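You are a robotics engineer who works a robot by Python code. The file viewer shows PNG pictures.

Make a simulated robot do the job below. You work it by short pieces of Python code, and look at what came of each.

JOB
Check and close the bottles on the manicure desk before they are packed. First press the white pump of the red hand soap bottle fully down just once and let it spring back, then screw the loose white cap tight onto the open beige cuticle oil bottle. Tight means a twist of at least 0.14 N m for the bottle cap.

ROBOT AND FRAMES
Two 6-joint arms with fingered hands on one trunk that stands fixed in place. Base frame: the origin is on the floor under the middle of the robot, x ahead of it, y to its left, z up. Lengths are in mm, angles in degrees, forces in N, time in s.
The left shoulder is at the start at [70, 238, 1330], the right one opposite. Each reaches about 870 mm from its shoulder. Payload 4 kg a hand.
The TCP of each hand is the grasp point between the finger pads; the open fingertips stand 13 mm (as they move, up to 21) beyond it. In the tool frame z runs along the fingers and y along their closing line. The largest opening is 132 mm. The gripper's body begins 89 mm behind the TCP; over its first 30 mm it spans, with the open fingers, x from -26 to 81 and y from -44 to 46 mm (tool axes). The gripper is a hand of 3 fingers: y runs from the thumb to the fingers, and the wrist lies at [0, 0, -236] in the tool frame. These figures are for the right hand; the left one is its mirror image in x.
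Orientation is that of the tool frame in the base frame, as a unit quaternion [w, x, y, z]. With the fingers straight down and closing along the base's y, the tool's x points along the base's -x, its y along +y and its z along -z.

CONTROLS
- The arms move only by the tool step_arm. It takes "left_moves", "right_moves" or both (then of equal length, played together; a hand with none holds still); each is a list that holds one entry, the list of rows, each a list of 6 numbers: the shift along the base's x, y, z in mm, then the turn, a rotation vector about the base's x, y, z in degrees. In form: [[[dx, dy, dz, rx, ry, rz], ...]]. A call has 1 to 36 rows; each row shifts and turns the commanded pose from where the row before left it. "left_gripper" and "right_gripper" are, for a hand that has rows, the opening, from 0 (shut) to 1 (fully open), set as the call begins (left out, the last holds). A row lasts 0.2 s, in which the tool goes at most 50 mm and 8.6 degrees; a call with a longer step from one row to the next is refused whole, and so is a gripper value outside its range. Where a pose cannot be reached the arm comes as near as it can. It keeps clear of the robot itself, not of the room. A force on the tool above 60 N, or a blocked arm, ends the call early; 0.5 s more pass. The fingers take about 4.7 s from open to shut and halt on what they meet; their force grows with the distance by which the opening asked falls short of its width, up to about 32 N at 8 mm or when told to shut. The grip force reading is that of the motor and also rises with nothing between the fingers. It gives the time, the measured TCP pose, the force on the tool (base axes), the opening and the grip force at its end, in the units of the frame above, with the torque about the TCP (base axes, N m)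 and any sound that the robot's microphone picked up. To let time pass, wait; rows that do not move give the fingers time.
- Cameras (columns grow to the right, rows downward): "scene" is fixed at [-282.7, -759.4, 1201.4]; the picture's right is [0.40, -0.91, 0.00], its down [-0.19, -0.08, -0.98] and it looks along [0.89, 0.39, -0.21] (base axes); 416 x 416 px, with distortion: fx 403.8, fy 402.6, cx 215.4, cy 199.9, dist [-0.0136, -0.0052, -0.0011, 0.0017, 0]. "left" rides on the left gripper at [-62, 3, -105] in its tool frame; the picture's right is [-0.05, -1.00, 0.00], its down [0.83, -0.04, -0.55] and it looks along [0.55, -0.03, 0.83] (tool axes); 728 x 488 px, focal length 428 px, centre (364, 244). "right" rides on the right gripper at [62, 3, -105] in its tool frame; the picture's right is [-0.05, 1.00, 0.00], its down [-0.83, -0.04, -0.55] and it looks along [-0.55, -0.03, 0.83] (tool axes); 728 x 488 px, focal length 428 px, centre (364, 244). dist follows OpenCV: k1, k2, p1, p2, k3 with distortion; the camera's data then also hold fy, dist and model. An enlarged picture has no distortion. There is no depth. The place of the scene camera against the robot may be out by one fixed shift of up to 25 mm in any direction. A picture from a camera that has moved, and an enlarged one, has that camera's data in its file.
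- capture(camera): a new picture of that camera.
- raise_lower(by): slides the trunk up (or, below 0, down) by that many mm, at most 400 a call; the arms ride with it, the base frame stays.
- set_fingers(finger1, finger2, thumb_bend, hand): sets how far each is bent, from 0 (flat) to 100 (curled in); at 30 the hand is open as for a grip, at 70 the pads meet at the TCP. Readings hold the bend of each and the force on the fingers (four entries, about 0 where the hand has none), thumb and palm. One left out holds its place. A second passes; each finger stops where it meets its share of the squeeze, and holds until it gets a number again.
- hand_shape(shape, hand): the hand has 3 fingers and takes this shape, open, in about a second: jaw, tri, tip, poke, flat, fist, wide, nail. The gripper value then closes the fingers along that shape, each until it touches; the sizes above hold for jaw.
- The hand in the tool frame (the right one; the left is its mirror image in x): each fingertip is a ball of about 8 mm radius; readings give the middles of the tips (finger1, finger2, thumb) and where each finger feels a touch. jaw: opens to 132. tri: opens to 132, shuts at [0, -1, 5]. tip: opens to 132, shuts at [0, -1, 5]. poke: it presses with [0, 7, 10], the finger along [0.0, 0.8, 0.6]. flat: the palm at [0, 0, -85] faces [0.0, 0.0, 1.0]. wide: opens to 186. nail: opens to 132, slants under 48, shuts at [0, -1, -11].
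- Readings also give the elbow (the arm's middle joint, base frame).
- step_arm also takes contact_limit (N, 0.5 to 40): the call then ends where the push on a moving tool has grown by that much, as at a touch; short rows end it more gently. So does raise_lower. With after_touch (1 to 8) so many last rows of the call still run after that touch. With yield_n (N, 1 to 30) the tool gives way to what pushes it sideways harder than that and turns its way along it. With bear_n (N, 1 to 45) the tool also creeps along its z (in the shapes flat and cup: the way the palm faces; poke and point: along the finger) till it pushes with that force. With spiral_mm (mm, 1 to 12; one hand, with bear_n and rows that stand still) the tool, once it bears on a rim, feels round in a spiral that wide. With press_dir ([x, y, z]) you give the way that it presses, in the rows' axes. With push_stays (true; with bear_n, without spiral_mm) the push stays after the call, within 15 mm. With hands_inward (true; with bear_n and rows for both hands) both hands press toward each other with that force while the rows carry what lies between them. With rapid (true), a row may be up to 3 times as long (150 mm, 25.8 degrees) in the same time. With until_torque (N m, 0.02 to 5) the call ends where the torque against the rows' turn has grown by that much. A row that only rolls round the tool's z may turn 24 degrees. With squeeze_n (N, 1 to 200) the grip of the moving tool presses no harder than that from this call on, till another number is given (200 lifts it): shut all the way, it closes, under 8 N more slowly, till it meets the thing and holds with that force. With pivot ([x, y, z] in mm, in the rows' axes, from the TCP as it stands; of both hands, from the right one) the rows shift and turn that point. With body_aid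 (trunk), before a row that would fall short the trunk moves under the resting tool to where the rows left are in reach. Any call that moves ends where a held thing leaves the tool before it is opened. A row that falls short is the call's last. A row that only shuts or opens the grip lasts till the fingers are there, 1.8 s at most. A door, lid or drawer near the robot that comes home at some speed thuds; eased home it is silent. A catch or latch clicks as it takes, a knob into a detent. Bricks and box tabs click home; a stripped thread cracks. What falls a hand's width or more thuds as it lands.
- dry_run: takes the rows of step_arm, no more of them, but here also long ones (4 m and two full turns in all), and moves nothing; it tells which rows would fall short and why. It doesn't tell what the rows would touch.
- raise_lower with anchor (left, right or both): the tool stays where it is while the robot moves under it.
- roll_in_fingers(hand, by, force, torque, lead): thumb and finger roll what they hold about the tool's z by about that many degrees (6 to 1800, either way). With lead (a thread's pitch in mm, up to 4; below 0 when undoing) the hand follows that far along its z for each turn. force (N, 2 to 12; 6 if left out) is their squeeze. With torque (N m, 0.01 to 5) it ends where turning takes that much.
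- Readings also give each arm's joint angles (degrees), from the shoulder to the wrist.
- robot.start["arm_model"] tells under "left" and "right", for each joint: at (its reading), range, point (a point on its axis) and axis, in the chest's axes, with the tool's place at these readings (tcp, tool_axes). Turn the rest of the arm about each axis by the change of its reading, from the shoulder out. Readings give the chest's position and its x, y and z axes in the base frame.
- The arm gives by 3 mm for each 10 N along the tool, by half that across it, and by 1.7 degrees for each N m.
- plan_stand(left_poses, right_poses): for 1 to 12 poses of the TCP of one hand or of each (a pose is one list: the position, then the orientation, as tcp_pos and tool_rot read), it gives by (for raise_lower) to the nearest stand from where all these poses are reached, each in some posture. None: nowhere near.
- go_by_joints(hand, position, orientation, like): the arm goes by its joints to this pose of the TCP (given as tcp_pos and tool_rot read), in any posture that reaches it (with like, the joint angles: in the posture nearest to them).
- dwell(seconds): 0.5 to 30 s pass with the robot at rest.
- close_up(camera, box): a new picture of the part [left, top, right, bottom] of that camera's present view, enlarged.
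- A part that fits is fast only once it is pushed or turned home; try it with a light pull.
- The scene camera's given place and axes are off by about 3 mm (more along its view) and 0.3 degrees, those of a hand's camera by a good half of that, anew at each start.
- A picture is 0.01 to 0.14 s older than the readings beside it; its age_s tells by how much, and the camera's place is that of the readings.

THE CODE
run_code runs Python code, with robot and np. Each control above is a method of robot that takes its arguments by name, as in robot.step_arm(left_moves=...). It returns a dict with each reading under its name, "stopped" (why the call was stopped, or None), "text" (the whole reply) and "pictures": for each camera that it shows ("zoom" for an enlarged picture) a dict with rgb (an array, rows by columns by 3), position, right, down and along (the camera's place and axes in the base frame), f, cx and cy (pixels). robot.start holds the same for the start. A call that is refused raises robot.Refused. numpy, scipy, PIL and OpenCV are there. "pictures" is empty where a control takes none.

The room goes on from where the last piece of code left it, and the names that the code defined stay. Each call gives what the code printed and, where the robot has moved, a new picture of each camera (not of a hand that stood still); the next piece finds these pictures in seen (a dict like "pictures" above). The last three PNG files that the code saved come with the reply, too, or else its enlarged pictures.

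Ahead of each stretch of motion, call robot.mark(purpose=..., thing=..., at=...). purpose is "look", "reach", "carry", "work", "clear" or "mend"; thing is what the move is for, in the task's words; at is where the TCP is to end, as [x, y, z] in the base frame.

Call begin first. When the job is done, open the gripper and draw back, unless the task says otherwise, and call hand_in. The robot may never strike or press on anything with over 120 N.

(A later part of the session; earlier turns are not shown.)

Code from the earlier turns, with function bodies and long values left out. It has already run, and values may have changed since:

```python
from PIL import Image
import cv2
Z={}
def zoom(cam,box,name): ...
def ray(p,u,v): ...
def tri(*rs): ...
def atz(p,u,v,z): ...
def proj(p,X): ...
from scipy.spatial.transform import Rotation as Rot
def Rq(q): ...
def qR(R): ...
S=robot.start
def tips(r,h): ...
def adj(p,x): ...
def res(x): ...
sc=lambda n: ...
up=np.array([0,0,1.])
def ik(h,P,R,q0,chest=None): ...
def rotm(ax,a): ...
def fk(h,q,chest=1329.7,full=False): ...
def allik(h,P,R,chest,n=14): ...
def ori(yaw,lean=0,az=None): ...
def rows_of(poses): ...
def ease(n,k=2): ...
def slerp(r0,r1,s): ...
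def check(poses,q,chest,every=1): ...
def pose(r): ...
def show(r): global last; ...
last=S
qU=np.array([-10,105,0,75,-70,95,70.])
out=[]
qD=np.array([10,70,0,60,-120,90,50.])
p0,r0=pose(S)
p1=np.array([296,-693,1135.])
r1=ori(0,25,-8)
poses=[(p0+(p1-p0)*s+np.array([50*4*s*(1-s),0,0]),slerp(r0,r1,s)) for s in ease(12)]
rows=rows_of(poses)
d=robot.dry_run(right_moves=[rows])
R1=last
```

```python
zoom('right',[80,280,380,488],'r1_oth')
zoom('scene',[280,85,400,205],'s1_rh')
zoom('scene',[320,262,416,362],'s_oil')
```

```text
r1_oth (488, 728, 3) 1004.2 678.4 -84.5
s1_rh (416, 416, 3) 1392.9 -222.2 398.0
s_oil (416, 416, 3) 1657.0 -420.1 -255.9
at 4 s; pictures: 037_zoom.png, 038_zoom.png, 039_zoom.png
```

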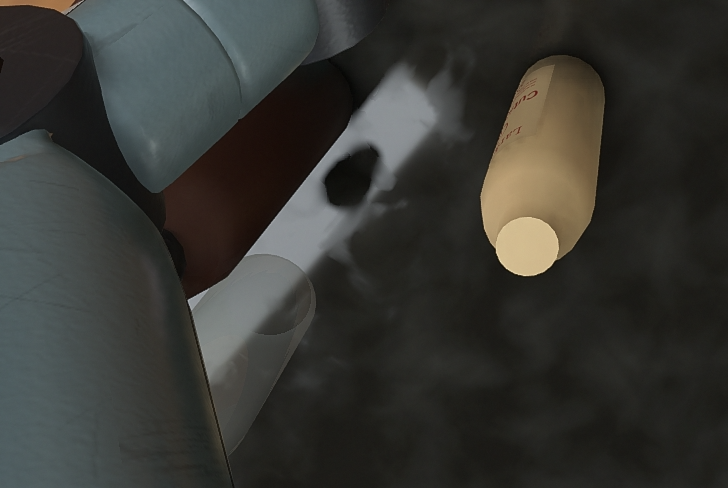

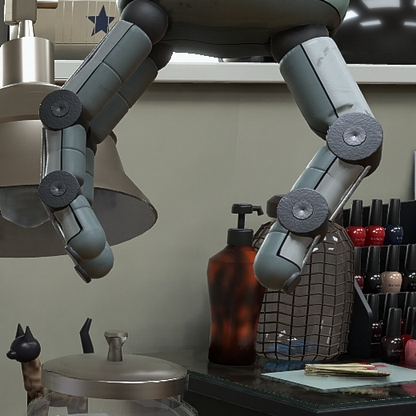

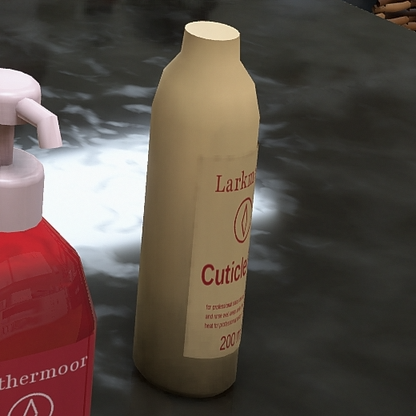

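```python
Z['r0']=S['pictures']['right']
zoom('right',[190,110,550,300],'r1_tips')
def overlay(name,p,balls=(),circles=(),k=2,fn=None):
    im=cv2.resize(Z[name]['rgb'],None,fx=k,fy=k,interpolation=cv2.INTER_CUBIC)
    for t,rad in balls:
        d=t-p['position'];L=np.linalg.norm(d);d/=L;a=np.cross(d,[0.3,0.1,1]);a/=np.linalg.norm(a);b=np.cross(d,a)
        th=np.linspace(0,2*np.pi,60);pts=proj(p,t+rad*(np.outer(np.cos(th),a)+np.outer(np.sin(th),b)))
        cv2.polylines(im,[np.round(pts*k*16).astype(np.int32)],True,(255,0,0),1,cv2.LINE_AA,4)
    for c,rad in circles:
        th=np.linspace(0,2*np.pi,60);pts=proj(p,np.array(c)+rad*np.c_[np.cos(th),np.sin(th),0*th])
        cv2.polylines(im,[np.round(pts*k*16).astype(np.int32)],True,(0,255,0),1,cv2.LINE_AA,4)
    Image.fromarray(im).save(fn or name+'_o.png')
overlay('r1_tips',Z['r1_tips'],balls=[(t,8.5) for t in tips(R1,'right')])
overlay('s1_rh',sc('s1_rh'),balls=[(t,8.5) for t in tips(R1,'right')])
np.set_printoptions(precision=2,suppress=True,linewidth=160)
print('pump',tri(ray(sc('s_pump'),217,128),ray(Z['r1_pump'],381,272)))
print('neck',tri(ray(sc('s_neck'),221,108),ray(Z['r1_oil'],318,399.5)))
print('cap',tri(ray(sc('s_cap'),208,158),ray(Z['r_cap'],349,280),ray(Z['r1_cap'],372,294)))
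print('cap hand only',tri(ray(Z['r_cap'],349,280),ray(Z['r1_cap'],372,294)))
print('others',atz(Z['r1_oth'],300,105,759),atz(Z['r1_oth'],270,295,759))
```

```text
r1_tips (488, 728, 3) 865.6 351.9 322.9
pump (array([ 303.06, -684.85,  944.29]), [0.6015847340887588, 0.6015847340890634])
neck (array([ 448.7 , -749.53,  921.26]), [0.6065502541742241, 0.6065502541738966])
cap (array([ 566.28, -566.77,  782.17]), [0.6438196003360521, 0.6301679385557032, 0.8370712404412599])
cap hand only (array([ 565.48, -566.71,  784.11]), [0.34207570314405183, 0.34207570314399405])
others [ 443.65 -881.35  759.  ] [ 545.04 -909.11  759.  ]
at 4 s; pictures: r1_tips_o.png, s1_rh_o.png
```

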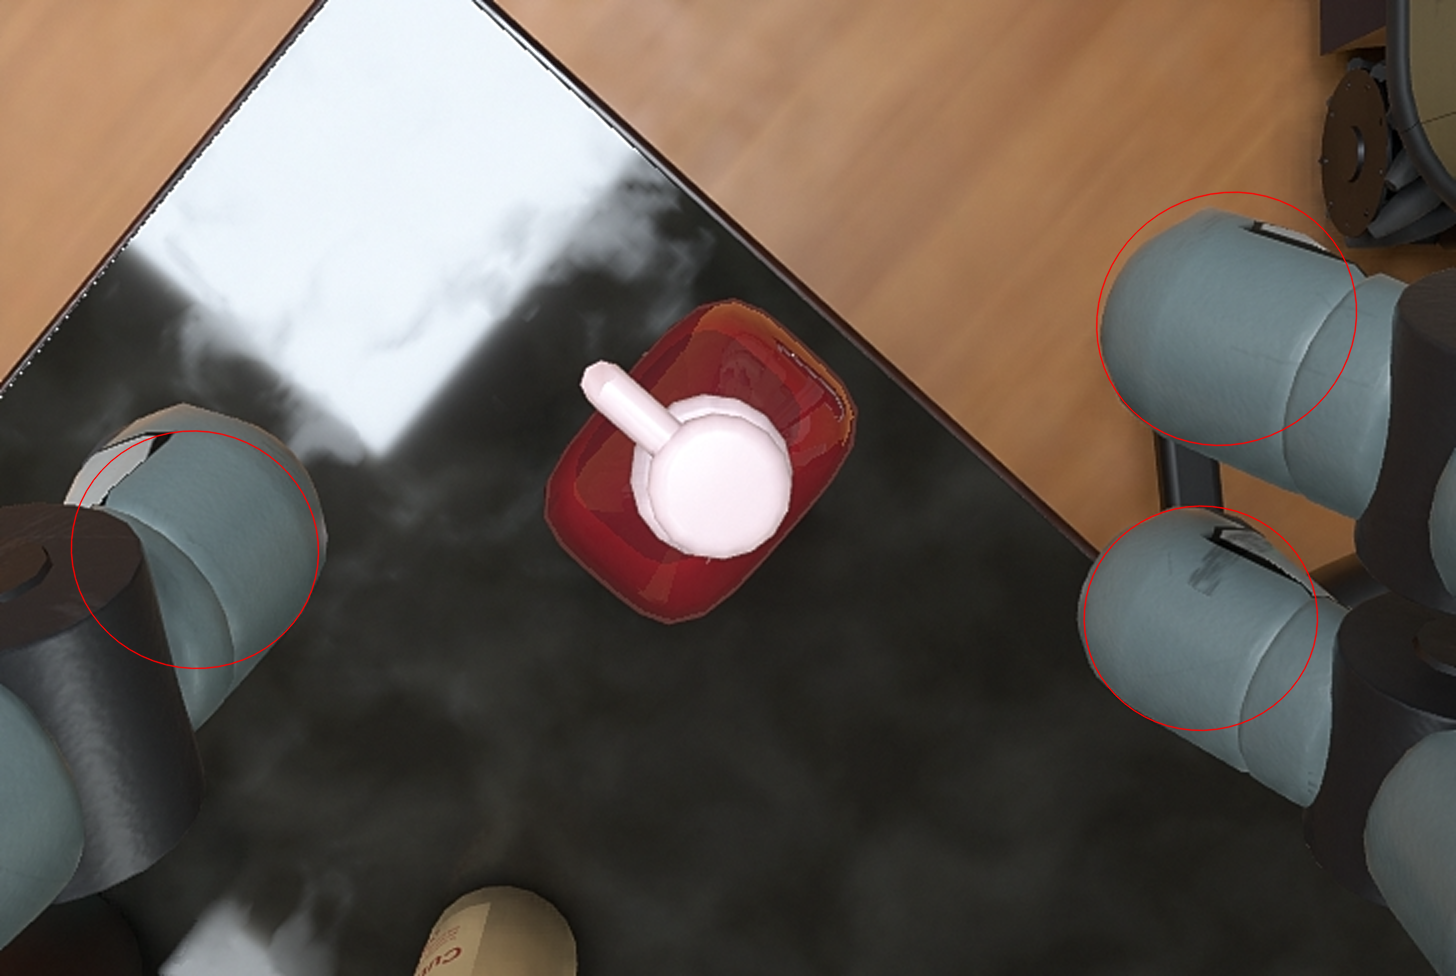

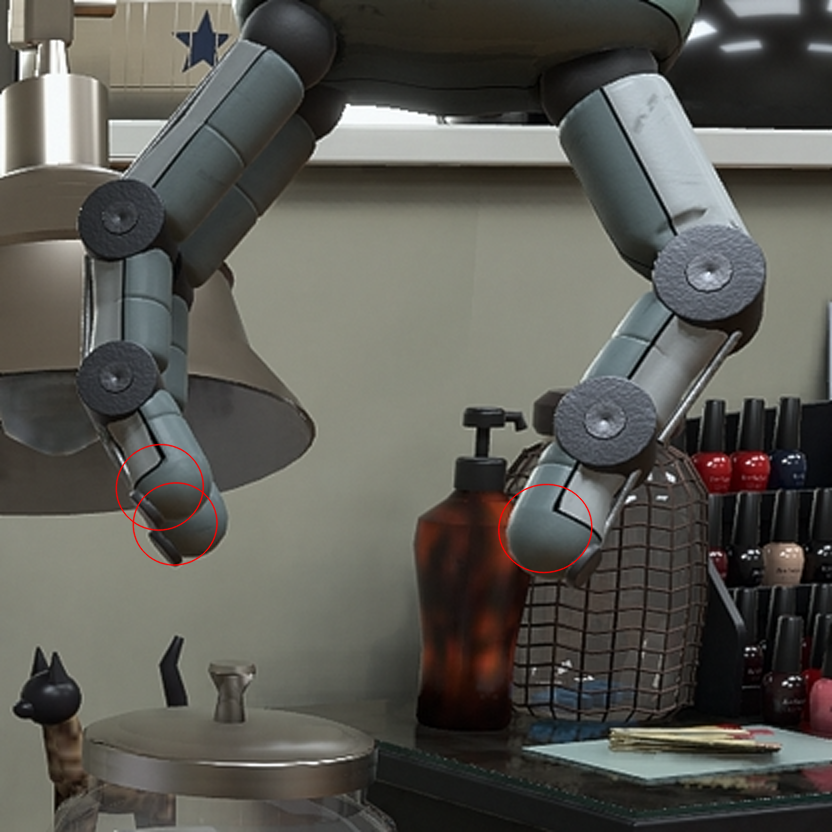

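```python
PUMP=np.array([303.2,-684.6,944.2])
rP=ori(0,25,-8);f2=np.array([-12,8.,5])
touch=PUMP+[0,0,8.5]-rP.apply(f2);print('touch',touch)
check([(touch+[0,0,h],rP) for h in (40,10,0,-25)],last['right_joint angles'],1205)
robot.mark(purpose='reach',thing='white pump of the red hand soap bottle',at=[float(x) for x in touch+[0,0,8]])
show(robot.raise_lower(by=-125))
p0,r0=pose(last);p1=touch+[0,0,8]
poses=[(p0+(p1-p0)*s,slerp(r0,rP,s)) for s in ease(8)]
show(robot.step_arm(right_moves=[rows_of(poses)],right_gripper=0.0))
print(tips(last,'right'))
R2=last
zoom('scene',[280,240,360,320],'s2_pump')
zoom('right',[240,130,490,320],'r2_pump')
```

```text
touch [ 294.29 -693.03  961.78]
0 [ 294.29 -693.03 1001.78] [-19.48 104.07   0.    64.28 -76.44 102.28  64.53] err 0.0 d 570 elb [ 124.15 -548.14 1268.89]
1 [ 294.29 -693.03  971.78] [-25.11 104.27   0.    64.19 -73.88  97.29  64.53] err 0.0 d 571 elb [ 130.59 -547.85 1264.29]
2 [ 294.29 -693.03  961.78] [-27.44 104.64   0.    64.02 -72.58  95.38  64.39] err 0.0 d 571 elb [ 133.85 -547.34 1263.57]
3 [ 294.29 -693.03  936.78] [-34.06 106.13   0.    63.28 -68.45  90.28  63.66] err 0.0 d 573 elb [ 144.6  -545.13 1262.46]
stopped: None
time: 5.7
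right_tcp_pos: [293.6, -692.2, 1010.1]
right_tool_rot: [-0.215, 0.002, 0.976, 0.031]
right_contact_force: [-0.1, 1.0, -0.2]
right_wrist_torque: [0.02, 0.02, 0.01]
right_opening: 54.9
right_grip_force: 0.0
right_shape: jaw
right_bend: [53.0, 53.0, 53.0]
right_finger forces: [0.0, 0.1, 0.0, 0.0, 0.0, 0.0]
right_fingertips: [[12.1, 36.1, 6.8], [-11.9, 36.8, 6.4], [-0.1, -36.5, 3.2]]
right_joint angles: [-14.1, 101.9, 0.0, 65.6, -80.3, 106.0, 65.6]
right_elbow: [115.4, -551.3, 1262.1]
trunk travel left (down, up): [-651.0, 289.0]
chest position: [2.5, -1.6, 1204.9]
chest axes: [[1.0, 0.0, -0.0026], [0.0, 1.0, 0.0013], [0.0026, -0.0013, 1.0]]
stopped: None
time: 7.8
right_tcp_pos: [294.5, -694.3, 968.8]
right_tool_rot: [-0.217, -0.003, 0.976, 0.031]
right_contact_force: [0.9, 0.4, 0.3]
right_wrist_torque: [-0.02, 0.03, 0.01]
right_opening: 0.0
right_grip_force: 3.3
right_shape: jaw
right_bend: [71.0, 71.0, 70.0]
right_finger forces: [0.0, 0.0, 0.0, 0.0, 0.0, 0.0]
right_fingertips: [[11.9, 5.2, 5.3], [-11.5, 5.0, 5.2], [0.1, -8.4, 3.4]]
right_joint angles: [-22.9, 102.9, 0.0, 65.1, -76.1, 98.5, 65.0]
right_elbow: [125.4, -549.5, 1256.3]
right joints allow a turn about the tool's z of: [100.0, -230.0]
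trunk travel left (down, up): [-651.0, 289.0]
chest position: [2.8, -1.7, 1204.9]
chest axes: [[1.0, 0.0, -0.0029], [0.0, 1.0, 0.0014], [0.0029, -0.0014, 1.0]]
[[ 281.52 -689.03  969.37]
 [ 302.75 -688.78  959.54]
 [ 292.91 -702.48  965.25]]
s2_pump (416, 416, 3) 2083.4 -332.3 -207.7
r2_pump (488, 728, 3) 1099.4 361.4 292.8
at 8 s; pictures: scene, right, left, 043_zoom.png, 044_zoom.png
```

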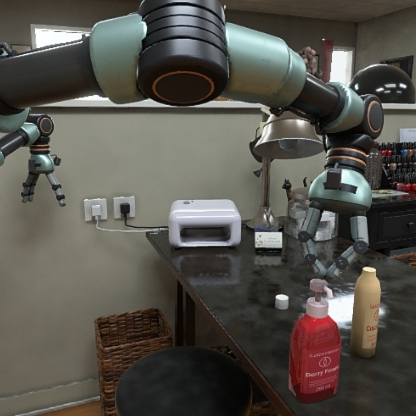

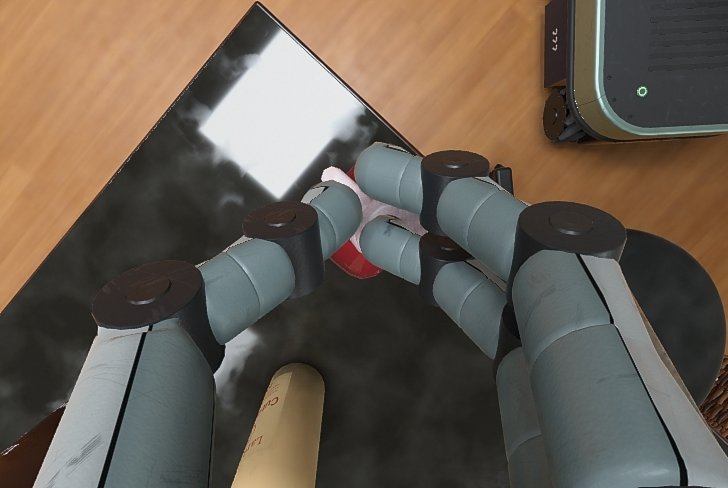

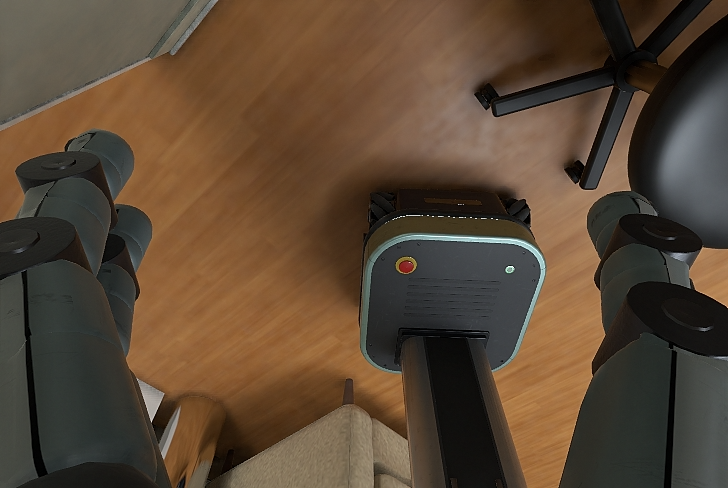

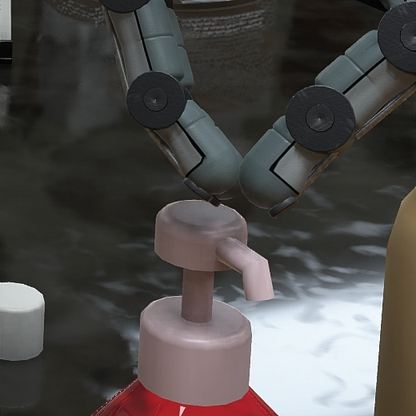

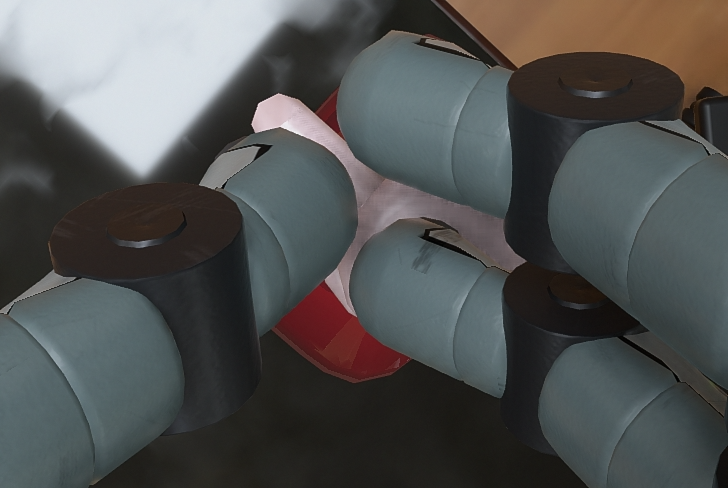

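```python
for n,uv in (('head top',(217,126)),('head bottom',(214,178)),('collar top',(210,275))):
    print(n,tri(ray(sc('s_pump'),*uv),(PUMP,up)))
rows=[[0.3,2.2,-2.5,0,0,0],[0.2,2.2,-3,0,0,0]]+[[0,0,-3.5,0,0,0]]*4+[[0,0,-2,0,0,0]]*9
robot.mark(purpose='work',thing='white pump of the red hand soap bottle',at=[295,-690,940])
show(robot.step_arm(right_moves=[rows],contact_limit=22))
print(tips(last,'right'))
zoom('scene',[280,250,360,330],'s3_pump')
```

```text
head top (array([ 303.26, -685.  ,  944.62]), [0.40280689934830216, 0.40280689934840813])
head bottom (array([ 303.26, -684.99,  933.46]), [0.39240063361915456, 0.39240063361926925])
collar top (array([ 303.28, -685.12,  912.44]), [0.5285686999472009, 0.528568699946901])
stopped: stopped in row 15 (right hand): the force on the tool changed by as much as was asked; the commanded pose now lies on the row's line, as far along as the tool got
time: 11.5
right_tcp_pos: [298.3, -691.4, 942.9]
right_tool_rot: [-0.214, 0.0, 0.977, 0.026]
right_contact_force: [0.5, -0.7, 2.7]
right_wrist_torque: [-0.03, -0.04, 0.02]
right_opening: 3.6
right_grip_force: 2.9
right_shape: jaw
right_bend: [72.0, 71.0, 67.0]
right_finger forces: [1.2, 1.8, 0.0, 0.0, 0.1, 0.0]
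right_fingertips: [[11.9, 2.6, 5.2], [-12.0, 4.7, 4.4], [-0.1, -9.8, 2.0]]
right_touch: [[5.3, 5.3, 2.5], [-4.6, 3.6, 6.8], -]
right_joint angles: [-29.3, 104.4, 0.0, 65.4, -72.4, 92.6, 65.6]
right_elbow: [136.1, -544.7, 1260.6]
right joints allow a turn about the tool's z of: [100.0, -230.0]
trunk travel left (down, up): [-651.0, 289.0]
chest position: [2.7, -1.4, 1204.7]
chest axes: [[1.0, 0.0, -0.0027], [0.0, 1.0, 0.0012], [0.0027, -0.0012, 1.0]]
stopped in row 15 (right hand): the force on the tool changed by as much as was asked; the commanded pose now lies on the row's line, as far along as the tool got
[[ 285.35 -688.67  943.29]
 [ 307.42 -686.35  934.13]
 [ 297.45 -701.08  940.55]]
s3_pump (416, 416, 3) 2081.3 -331.7 -259.1
at 12 s; pictures: scene, right, 047_zoom.png
```

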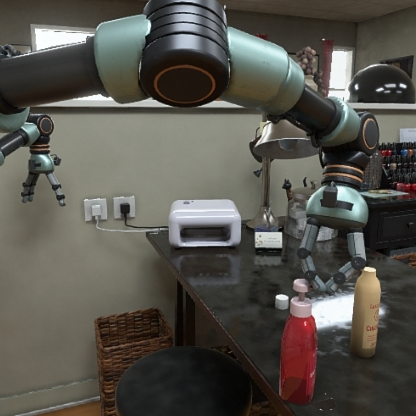

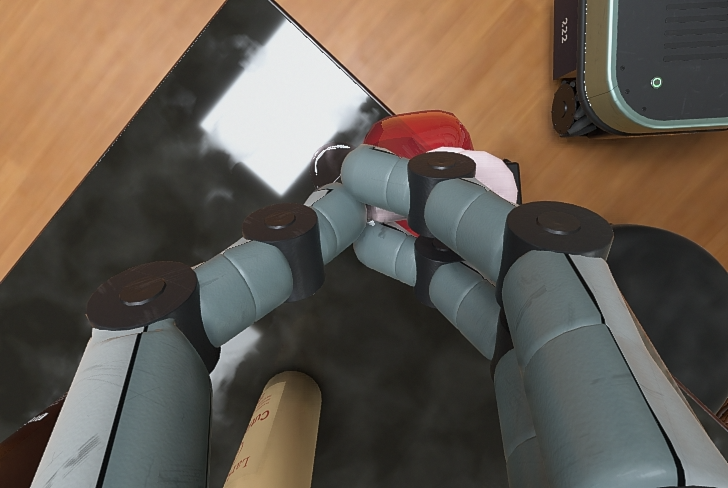

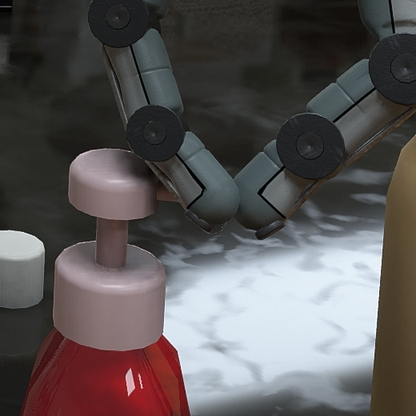

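```python
R3=last;Z['r3']=seen['right'];Z['s3']=seen['scene']
zoom('scene',[235,265,385,415],'s3_all')
zoom('scene',[270,346,340,416],'s3_base')
zoom('right',[280,90,540,260],'r3_all')
```

```text
s3_all (416, 416, 3) 1103.4 -51.7 -178.6
s3_base (416, 416, 3) 2357.0 -316.6 -857.9
r3_all (488, 728, 3) 1198.5 235.2 437.2
at 12 s; pictures: 049_zoom.png, 050_zoom.png, 051_zoom.png
```

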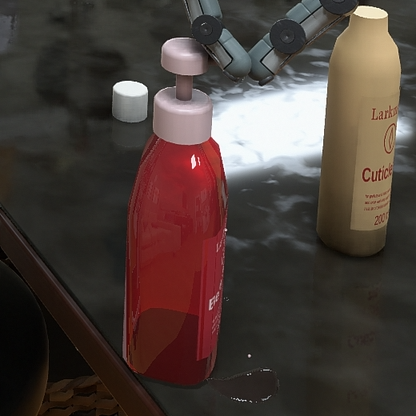

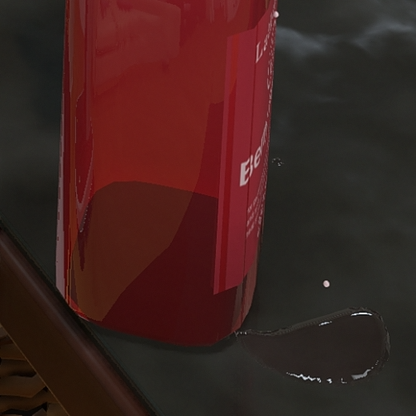

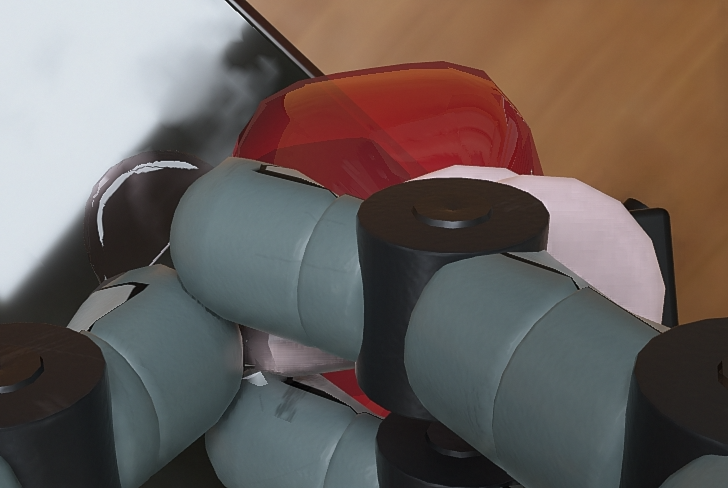

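```python
H,e=tri(ray(sc('s3_pump'),113,169),ray(Z['r3_all'],538,300));print('head',H,e)
print('nozzle tip before',atz(Z['r1_pump'],212,118,937), 'dir',atz(Z['r1_pump'],212,118,937)-PUMP)
for uv in ((395,17),(562,170),(312,452),(146,295)):print('corner',atz(Z['r1_pump'],*uv,850)-PUMP)
print('base before',[atz(sc('s_all'),*uv,760) for uv in ((97,357),(127,392),(145,396),(215,378),(226,365))])
print('base now',[atz(sc('s3_base'),*uv,760) for uv in ((58,290),(80,320),(140,339),(210,347),(238,335),(252,310))])
print('edge scene',[atz(sc('s3_base'),*uv,759.5) for uv in ((0,225),(158,415))])
print('edge hand',[atz(Z['r3'],*uv,759.5) for uv in ((262,8),(380,108))],[atz(Z['r1'],*uv,759.5) for uv in ((288,66),(458,220))])
print('dab',atz(sc('s3_base'),340,345,759.5),atz(sc('s3_base'),388,345,759.5),atz(Z['r3_all'],160,222,759.5))
c=robot.capture(camera='scene');print(np.abs(c['pictures']['scene']['rgb'].astype(int)-Z['s3']['rgb']).mean(),c['text'])
zoom('scene',[285,270,335,320],'s3_head')
zoom('right',[335,180,425,240],'r3_noz')
```

```text
head [ 295.44 -660.81  942.33] [0.6947826463132223, 0.6947826463131207]
nozzle tip before [ 281.26 -705.42  937.  ] dir [-21.94 -20.82  -7.2 ]
corner [-37.42   9.63 -94.2 ]
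corner [ -9.62  36.99 -94.2 ]
corner [ 36.66  -9.57 -94.2 ]
corner [  7.2  -36.49 -94.2 ]
base before [array([ 288.62, -649.9 ,  760.  ]), array([ 265.78, -672.94,  760.  ]), array([ 266.65, -683.08,  760.  ]), array([ 298.15, -717.69,  760.  ]), array([ 312.4 , -722.12,  760.  ])]
base now [array([ 268.25, -640.61,  760.  ]), array([ 259.3 , -648.88,  760.  ]), array([ 258.58, -664.92,  760.  ]), array([ 262.91, -682.15,  760.  ]), array([ 270.26, -687.94,  760.  ]), array([ 281.21, -689.53,  760.  ])]
edge scene [array([ 288.32, -618.79,  759.5 ]), array([ 234.37, -675.03,  759.5 ])]
edge hand [array([ 176.34, -745.92,  759.5 ]), array([ 243.38, -671.55,  759.5 ])] [array([ 157.66, -754.15,  759.5 ]), array([ 339.28, -572.01,  759.5 ])]
dab [ 277.76 -712.73  759.5 ] [ 282.73 -724.11  759.5 ] [ 281.57 -703.34  759.5 ]
0.8012377496301775 taken
s3_head (416, 416, 3) 3336.3 -574.2 -581.9
r3_noz (488, 728, 3) 3462.3 234.6 519.0
at 12 s; pictures: 053_zoom.png, 054_zoom.png
```

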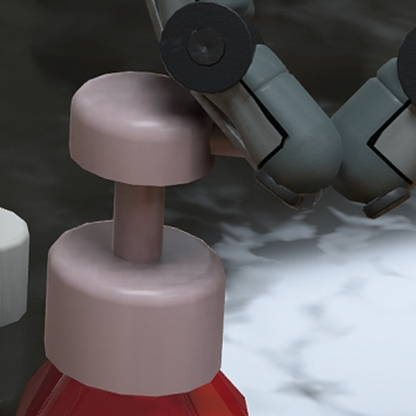

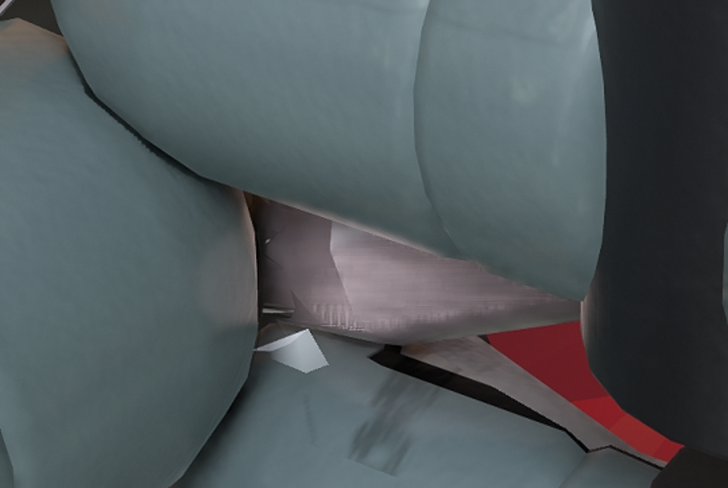

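```python
def circ(c,rad,R=None,n=80):
    th=np.linspace(0,2*np.pi,n);P=rad*np.c_[np.cos(th),np.sin(th),0*th]
    return np.array(c)+(P if R is None else R.apply(P))
def draw(name,p,curves,k=2,fn=None):
    im=cv2.resize(Z[name]['rgb'],None,fx=k,fy=k,interpolation=cv2.INTER_CUBIC)
    for C in curves:
        cv2.polylines(im,[np.round(proj(p,C)*k*16).astype(np.int32)],False,(0,255,0),1,cv2.LINE_AA,4)
    if fn is not False:Image.fromarray(im).save(fn or name+'_o.png')
    return im
def sup(a,b,z,e=4):
    th=np.linspace(0,2*np.pi,80);c,s=np.cos(th),np.sin(th)
    return np.c_[b*np.sign(c)*np.abs(c)**(2/e),a*np.sign(s)*np.abs(s)**(2/e),z+0*th]
def soap(base,R,dz=0):
    cs=[sup(35.5,23.5,0),sup(37,24.6,4),sup(37,24.6,88),circ([0,0,131.5],16),circ([0,0,152],16),circ([0,0,174-dz],12.8),circ([0,0,183.5-dz],12.8),np.array([[0,0,179-dz],[30,0,176-dz]])]
    return [R.apply(c)+base for c in cs]
SB0=np.array([303.2,-684.8,759.5]);Rz=lambda a:Rot.from_euler('z',a,degrees=True)
m0=soap(SB0,Rz(224))
m1=soap(np.array([294.5,-661.5,759.5]),Rz(282))
Image.fromarray(np.hstack([draw('s_all',sc('s_all'),m0,fn=False),draw('s_pump',sc('s_pump'),m0,fn=False)])).save('a.png')
Image.fromarray(np.hstack([draw('s3_all',sc('s3_all'),m1,fn=False),draw('s3_head',sc('s3_head'),m1,fn=False)])).save('b.png')
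draw('r3_all',Z['r3_all'],m1,fn='c.png')
```

```text
at 12 s; pictures: a.png, b.png, c.png
```

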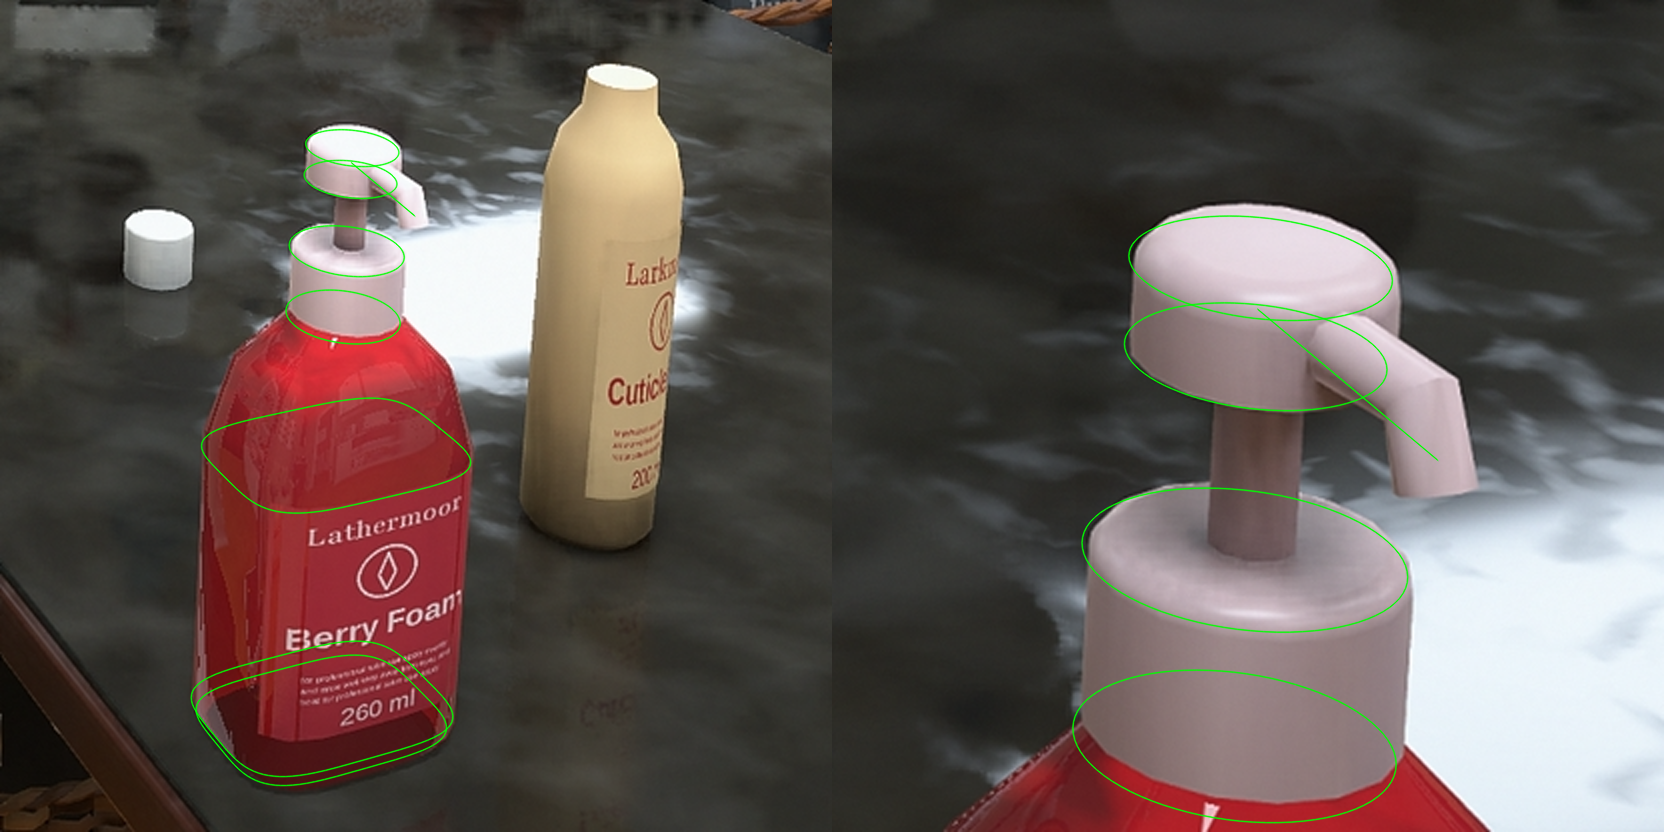

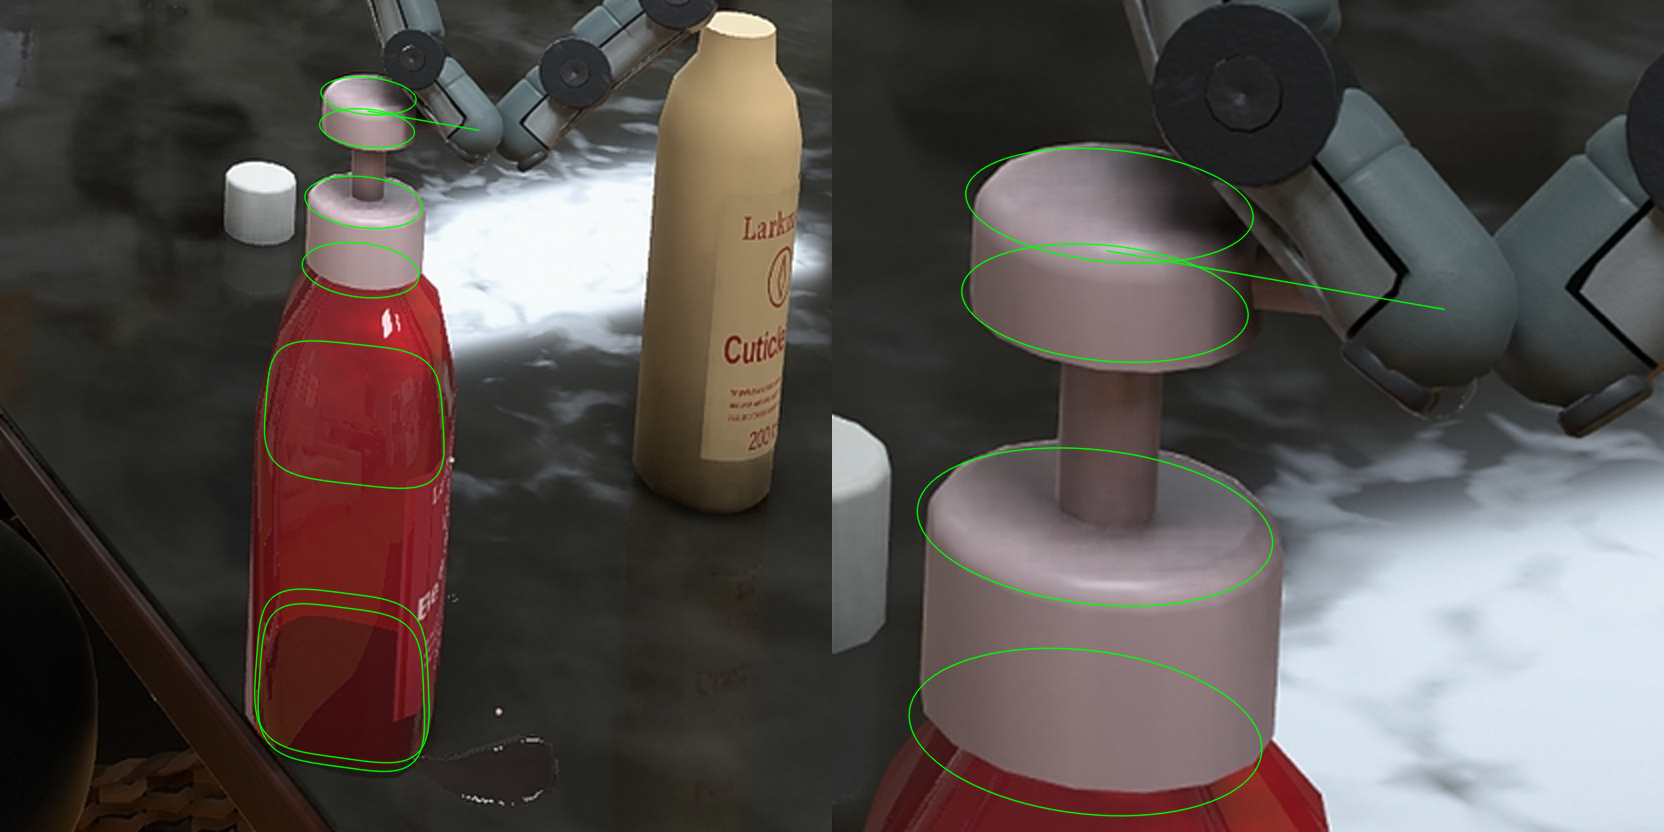

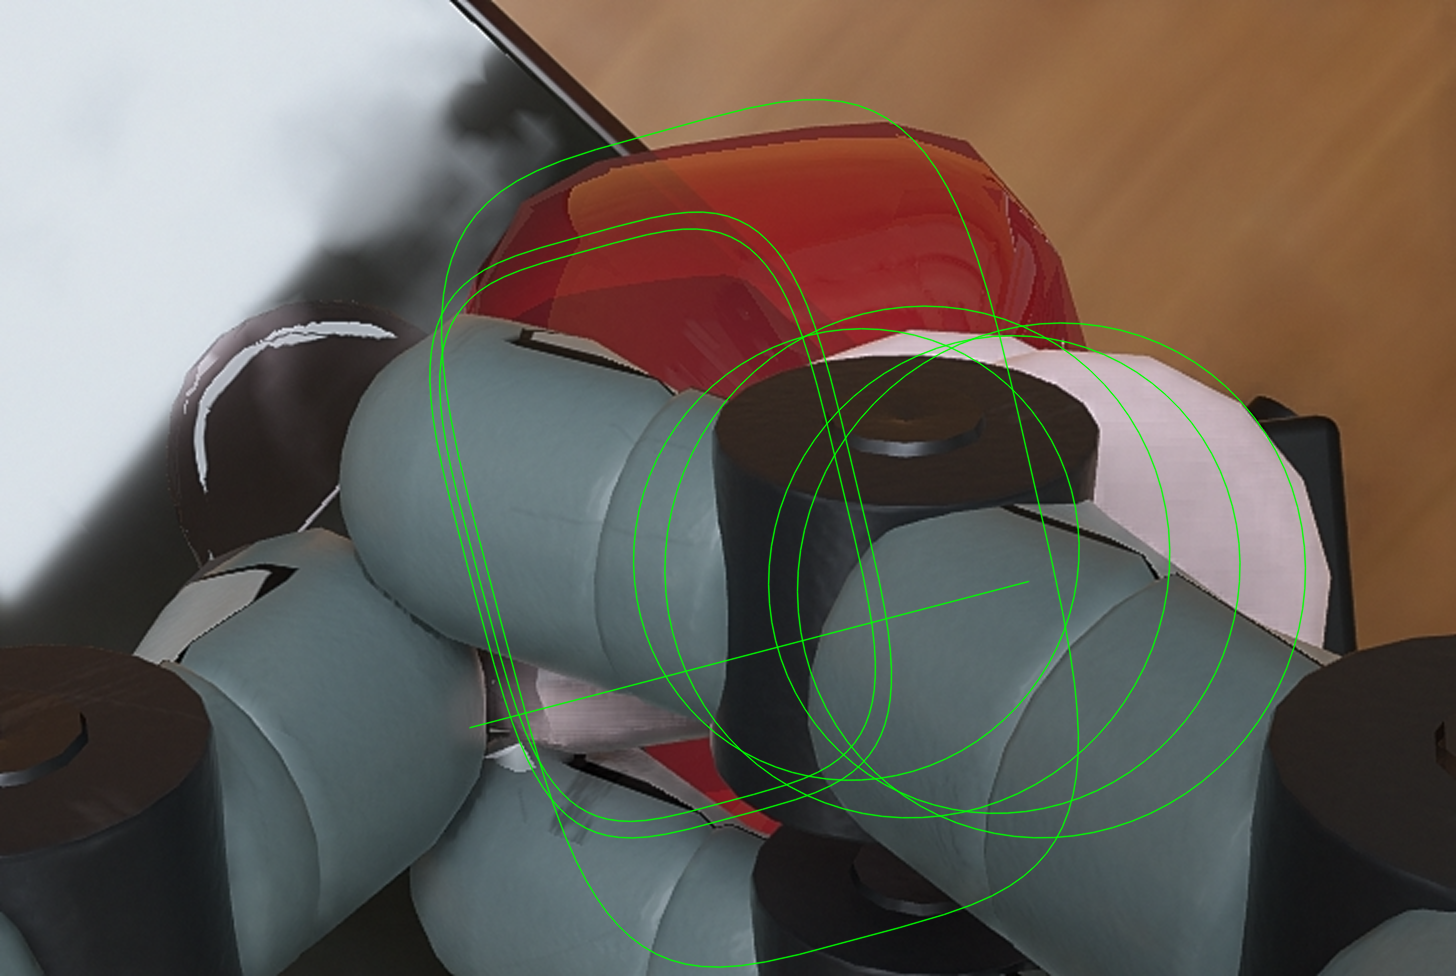

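```python
robot.mark(purpose='mend',thing='red hand soap bottle',at=[298,-691,943])
show(robot.dwell(seconds=1.0))
zoom('scene',[285,270,335,320],'s4_head')
zoom('scene',[270,346,340,416],'s4_base')
```

```text
stopped: None
time: 12.7
right_tcp_pos: [298.2, -691.6, 942.9]
right_tool_rot: [-0.214, -0.001, 0.977, 0.026]
right_contact_force: [0.2, -1.3, 2.2]
right_mean force: [0.03, -0.86, 1.23]
right_wrist_torque: [0.01, -0.03, 0.01]
right_opening: 0.0
right_grip_force: 11.1
right_shape: jaw
right_bend: [73.0, 73.0, 72.0]
right_finger forces: [0.0, 0.1, 0.0, 0.1, 0.0, 0.0]
right_fingertips: [[11.8, 1.1, 4.1], [-12.2, 0.4, 4.5], [-0.2, -3.3, 2.4]]
right_joint angles: [-29.4, 104.4, 0.0, 65.4, -72.4, 92.6, 65.5]
right_elbow: [136.1, -544.7, 1260.6]
trunk travel left (down, up): [-651.0, 289.0]
chest position: [2.6, -1.7, 1204.9]
chest axes: [[1.0, 0.0, -0.0027], [0.0, 1.0, 0.0014], [0.0027, -0.0014, 1.0]]
s4_head (416, 416, 3) 3336.3 -574.2 -581.9
s4_base (416, 416, 3) 2357.0 -316.6 -857.9
at 13 s; pictures: scene, 056_zoom.png, 057_zoom.png
```

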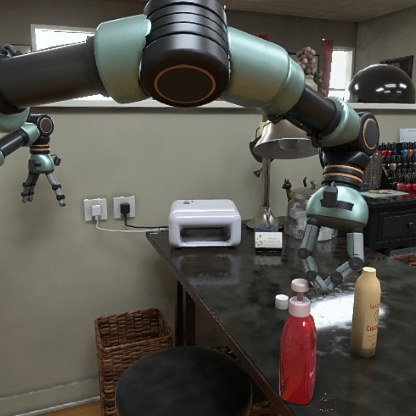

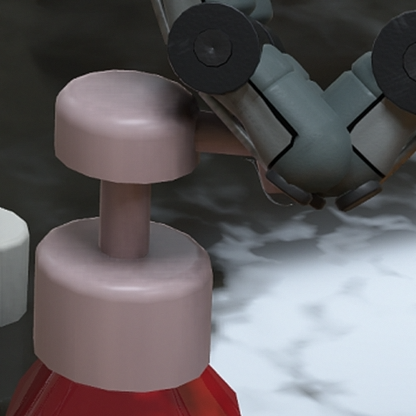

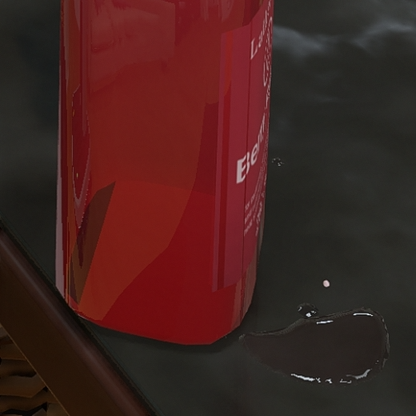

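```python
R4=last
zoom('right',[280,90,560,277],'r4_all')
zoom('scene',[285,270,335,320],'s4b_head')
zoom('scene',[235,265,385,415],'s4_all')
m1=soap(np.array([294,-659.5,759.5]),Rz(278))
Image.fromarray(np.hstack([draw('s4_all',sc('s4_all'),m1,fn=False),draw('s4b_head',sc('s4b_head'),m1,fn=False)])).save('b.png')
draw('r4_all',Z['r4_all'],m1,fn='c.png')
```

```text
r4_all (488, 728, 3) 1112.9 218.4 401.3
s4b_head (416, 416, 3) 3336.3 -574.2 -581.9
s4_all (416, 416, 3) 1103.4 -51.7 -178.6
at 13 s; pictures: b.png, c.png
```

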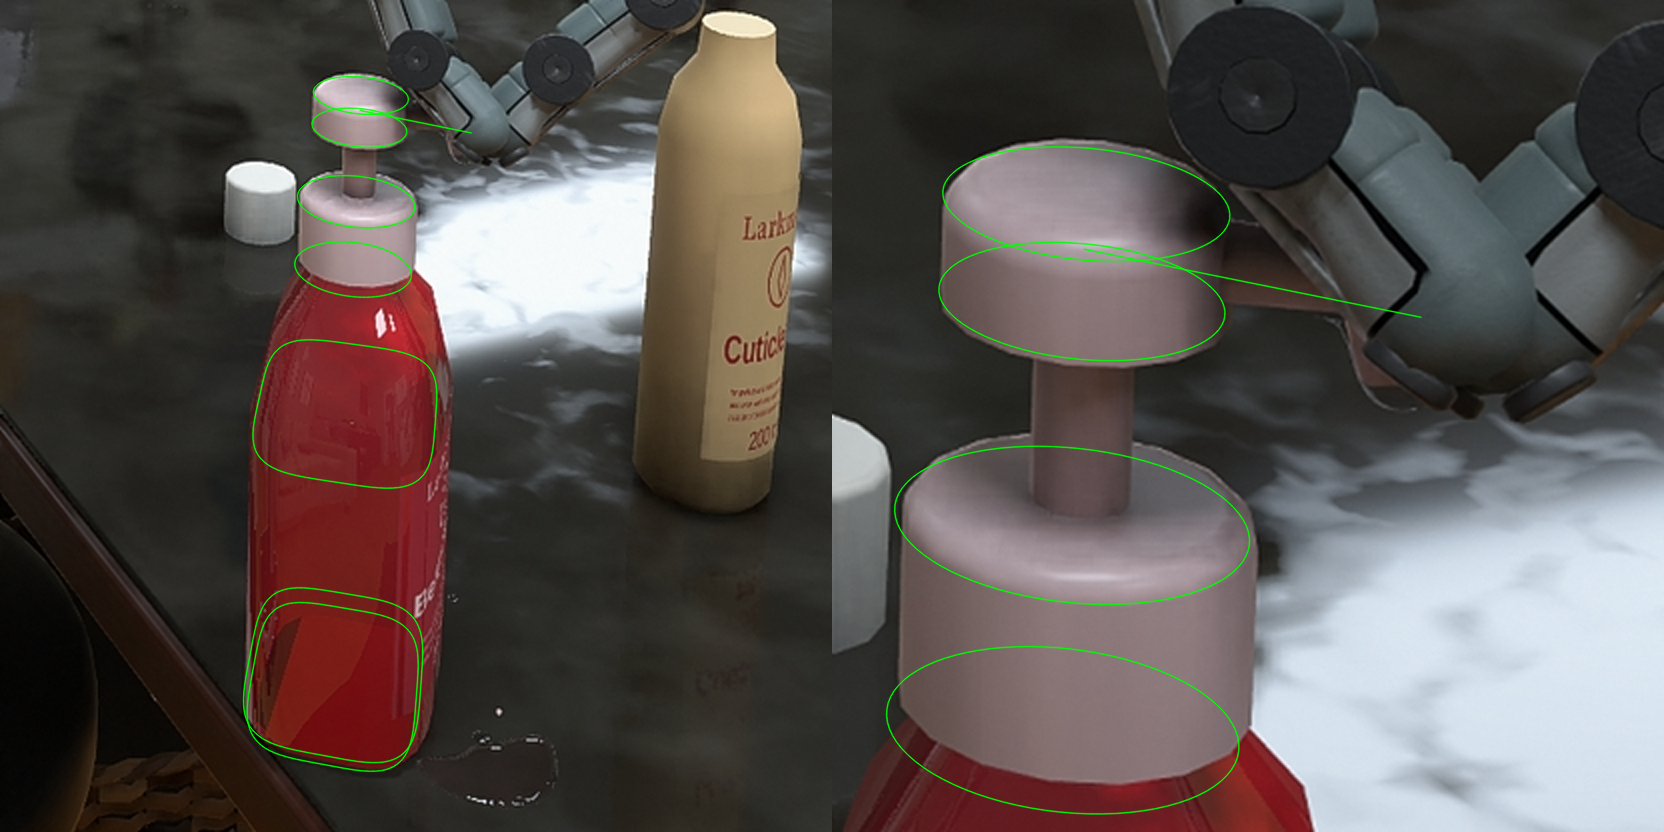

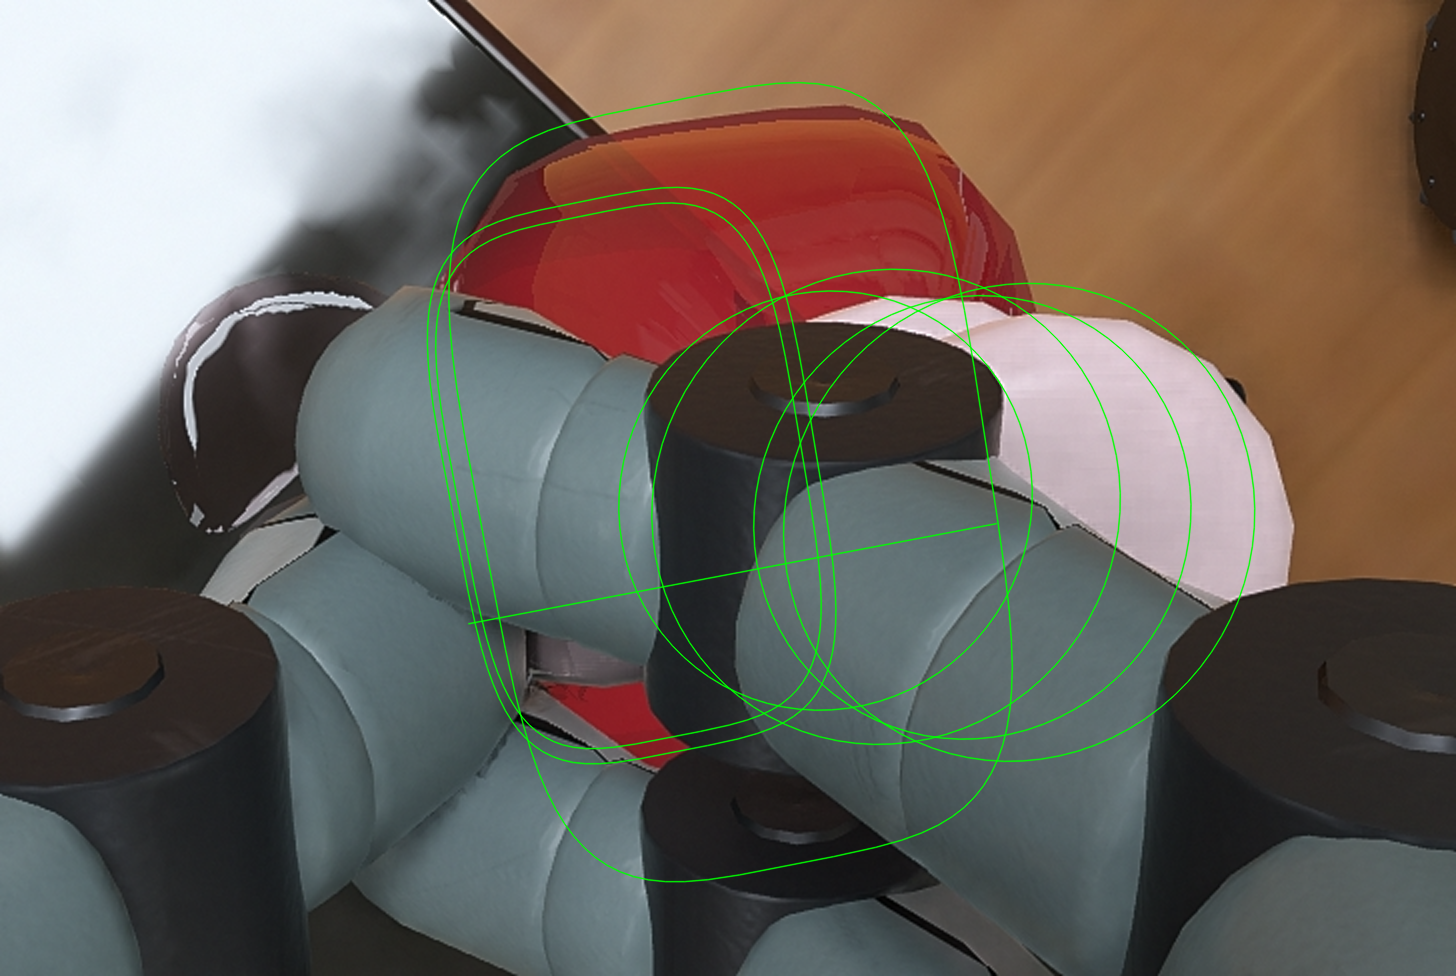

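```python
robot.mark(purpose='clear',thing='white pump of the red hand soap bottle',at=[299,-703,973])
rows=[[0.2,-2,1.2,0,0,0],[0.3,-3,2.3,0,0,0],[0.3,-3,3.5,0,0,0],[0.2,-2.5,6,0,0,0],[0,-1,9,0,0,0],[0,0,8,0,0,0]]
show(robot.step_arm(right_moves=[rows]))
R5=last
zoom('right',[280,90,620,317],'r5_all')
zoom('scene',[280,265,340,325],'s5_head')
zoom('scene',[235,265,385,415],'s5_all')
```

```text
stopped: None
time: 15.0
right_tcp_pos: [299.6, -703.4, 972.7]
right_tool_rot: [-0.214, -0.001, 0.977, 0.026]
right_contact_force: [0.3, -0.2, -1.0]
right_wrist_torque: [-0.03, -0.01, -0.02]
right_opening: 0.0
right_grip_force: 3.0
right_shape: jaw
right_bend: [72.0, 72.0, 71.0]
right_finger forces: [0.0, 0.0, 0.1, 0.0, 0.0, 0.0]
right_fingertips: [[12.0, 1.9, 5.4], [-12.2, 1.8, 5.3], [0.1, -4.1, 3.3]]
right_joint angles: [-28.0, 106.2, 0.0, 61.9, -71.6, 95.7, 62.4]
right_elbow: [137.9, -543.8, 1269.9]
right joints allow a turn about the tool's z of: [110.0, -230.0]
trunk travel left (down, up): [-651.0, 289.0]
chest position: [2.8, -1.7, 1204.9]
chest axes: [[1.0, 0.0, -0.0028], [0.0, 1.0, 0.0014], [0.0028, -0.0014, 1.0]]
r5_all (488, 728, 3) 916.5 179.9 330.7
s5_head (416, 416, 3) 2774.0 -442.7 -448.8
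s5_all (416, 416, 3) 1103.4 -51.7 -178.6
at 15 s; pictures: scene, right, 063_zoom.png, 064_zoom.png, 065_zoom.png
```

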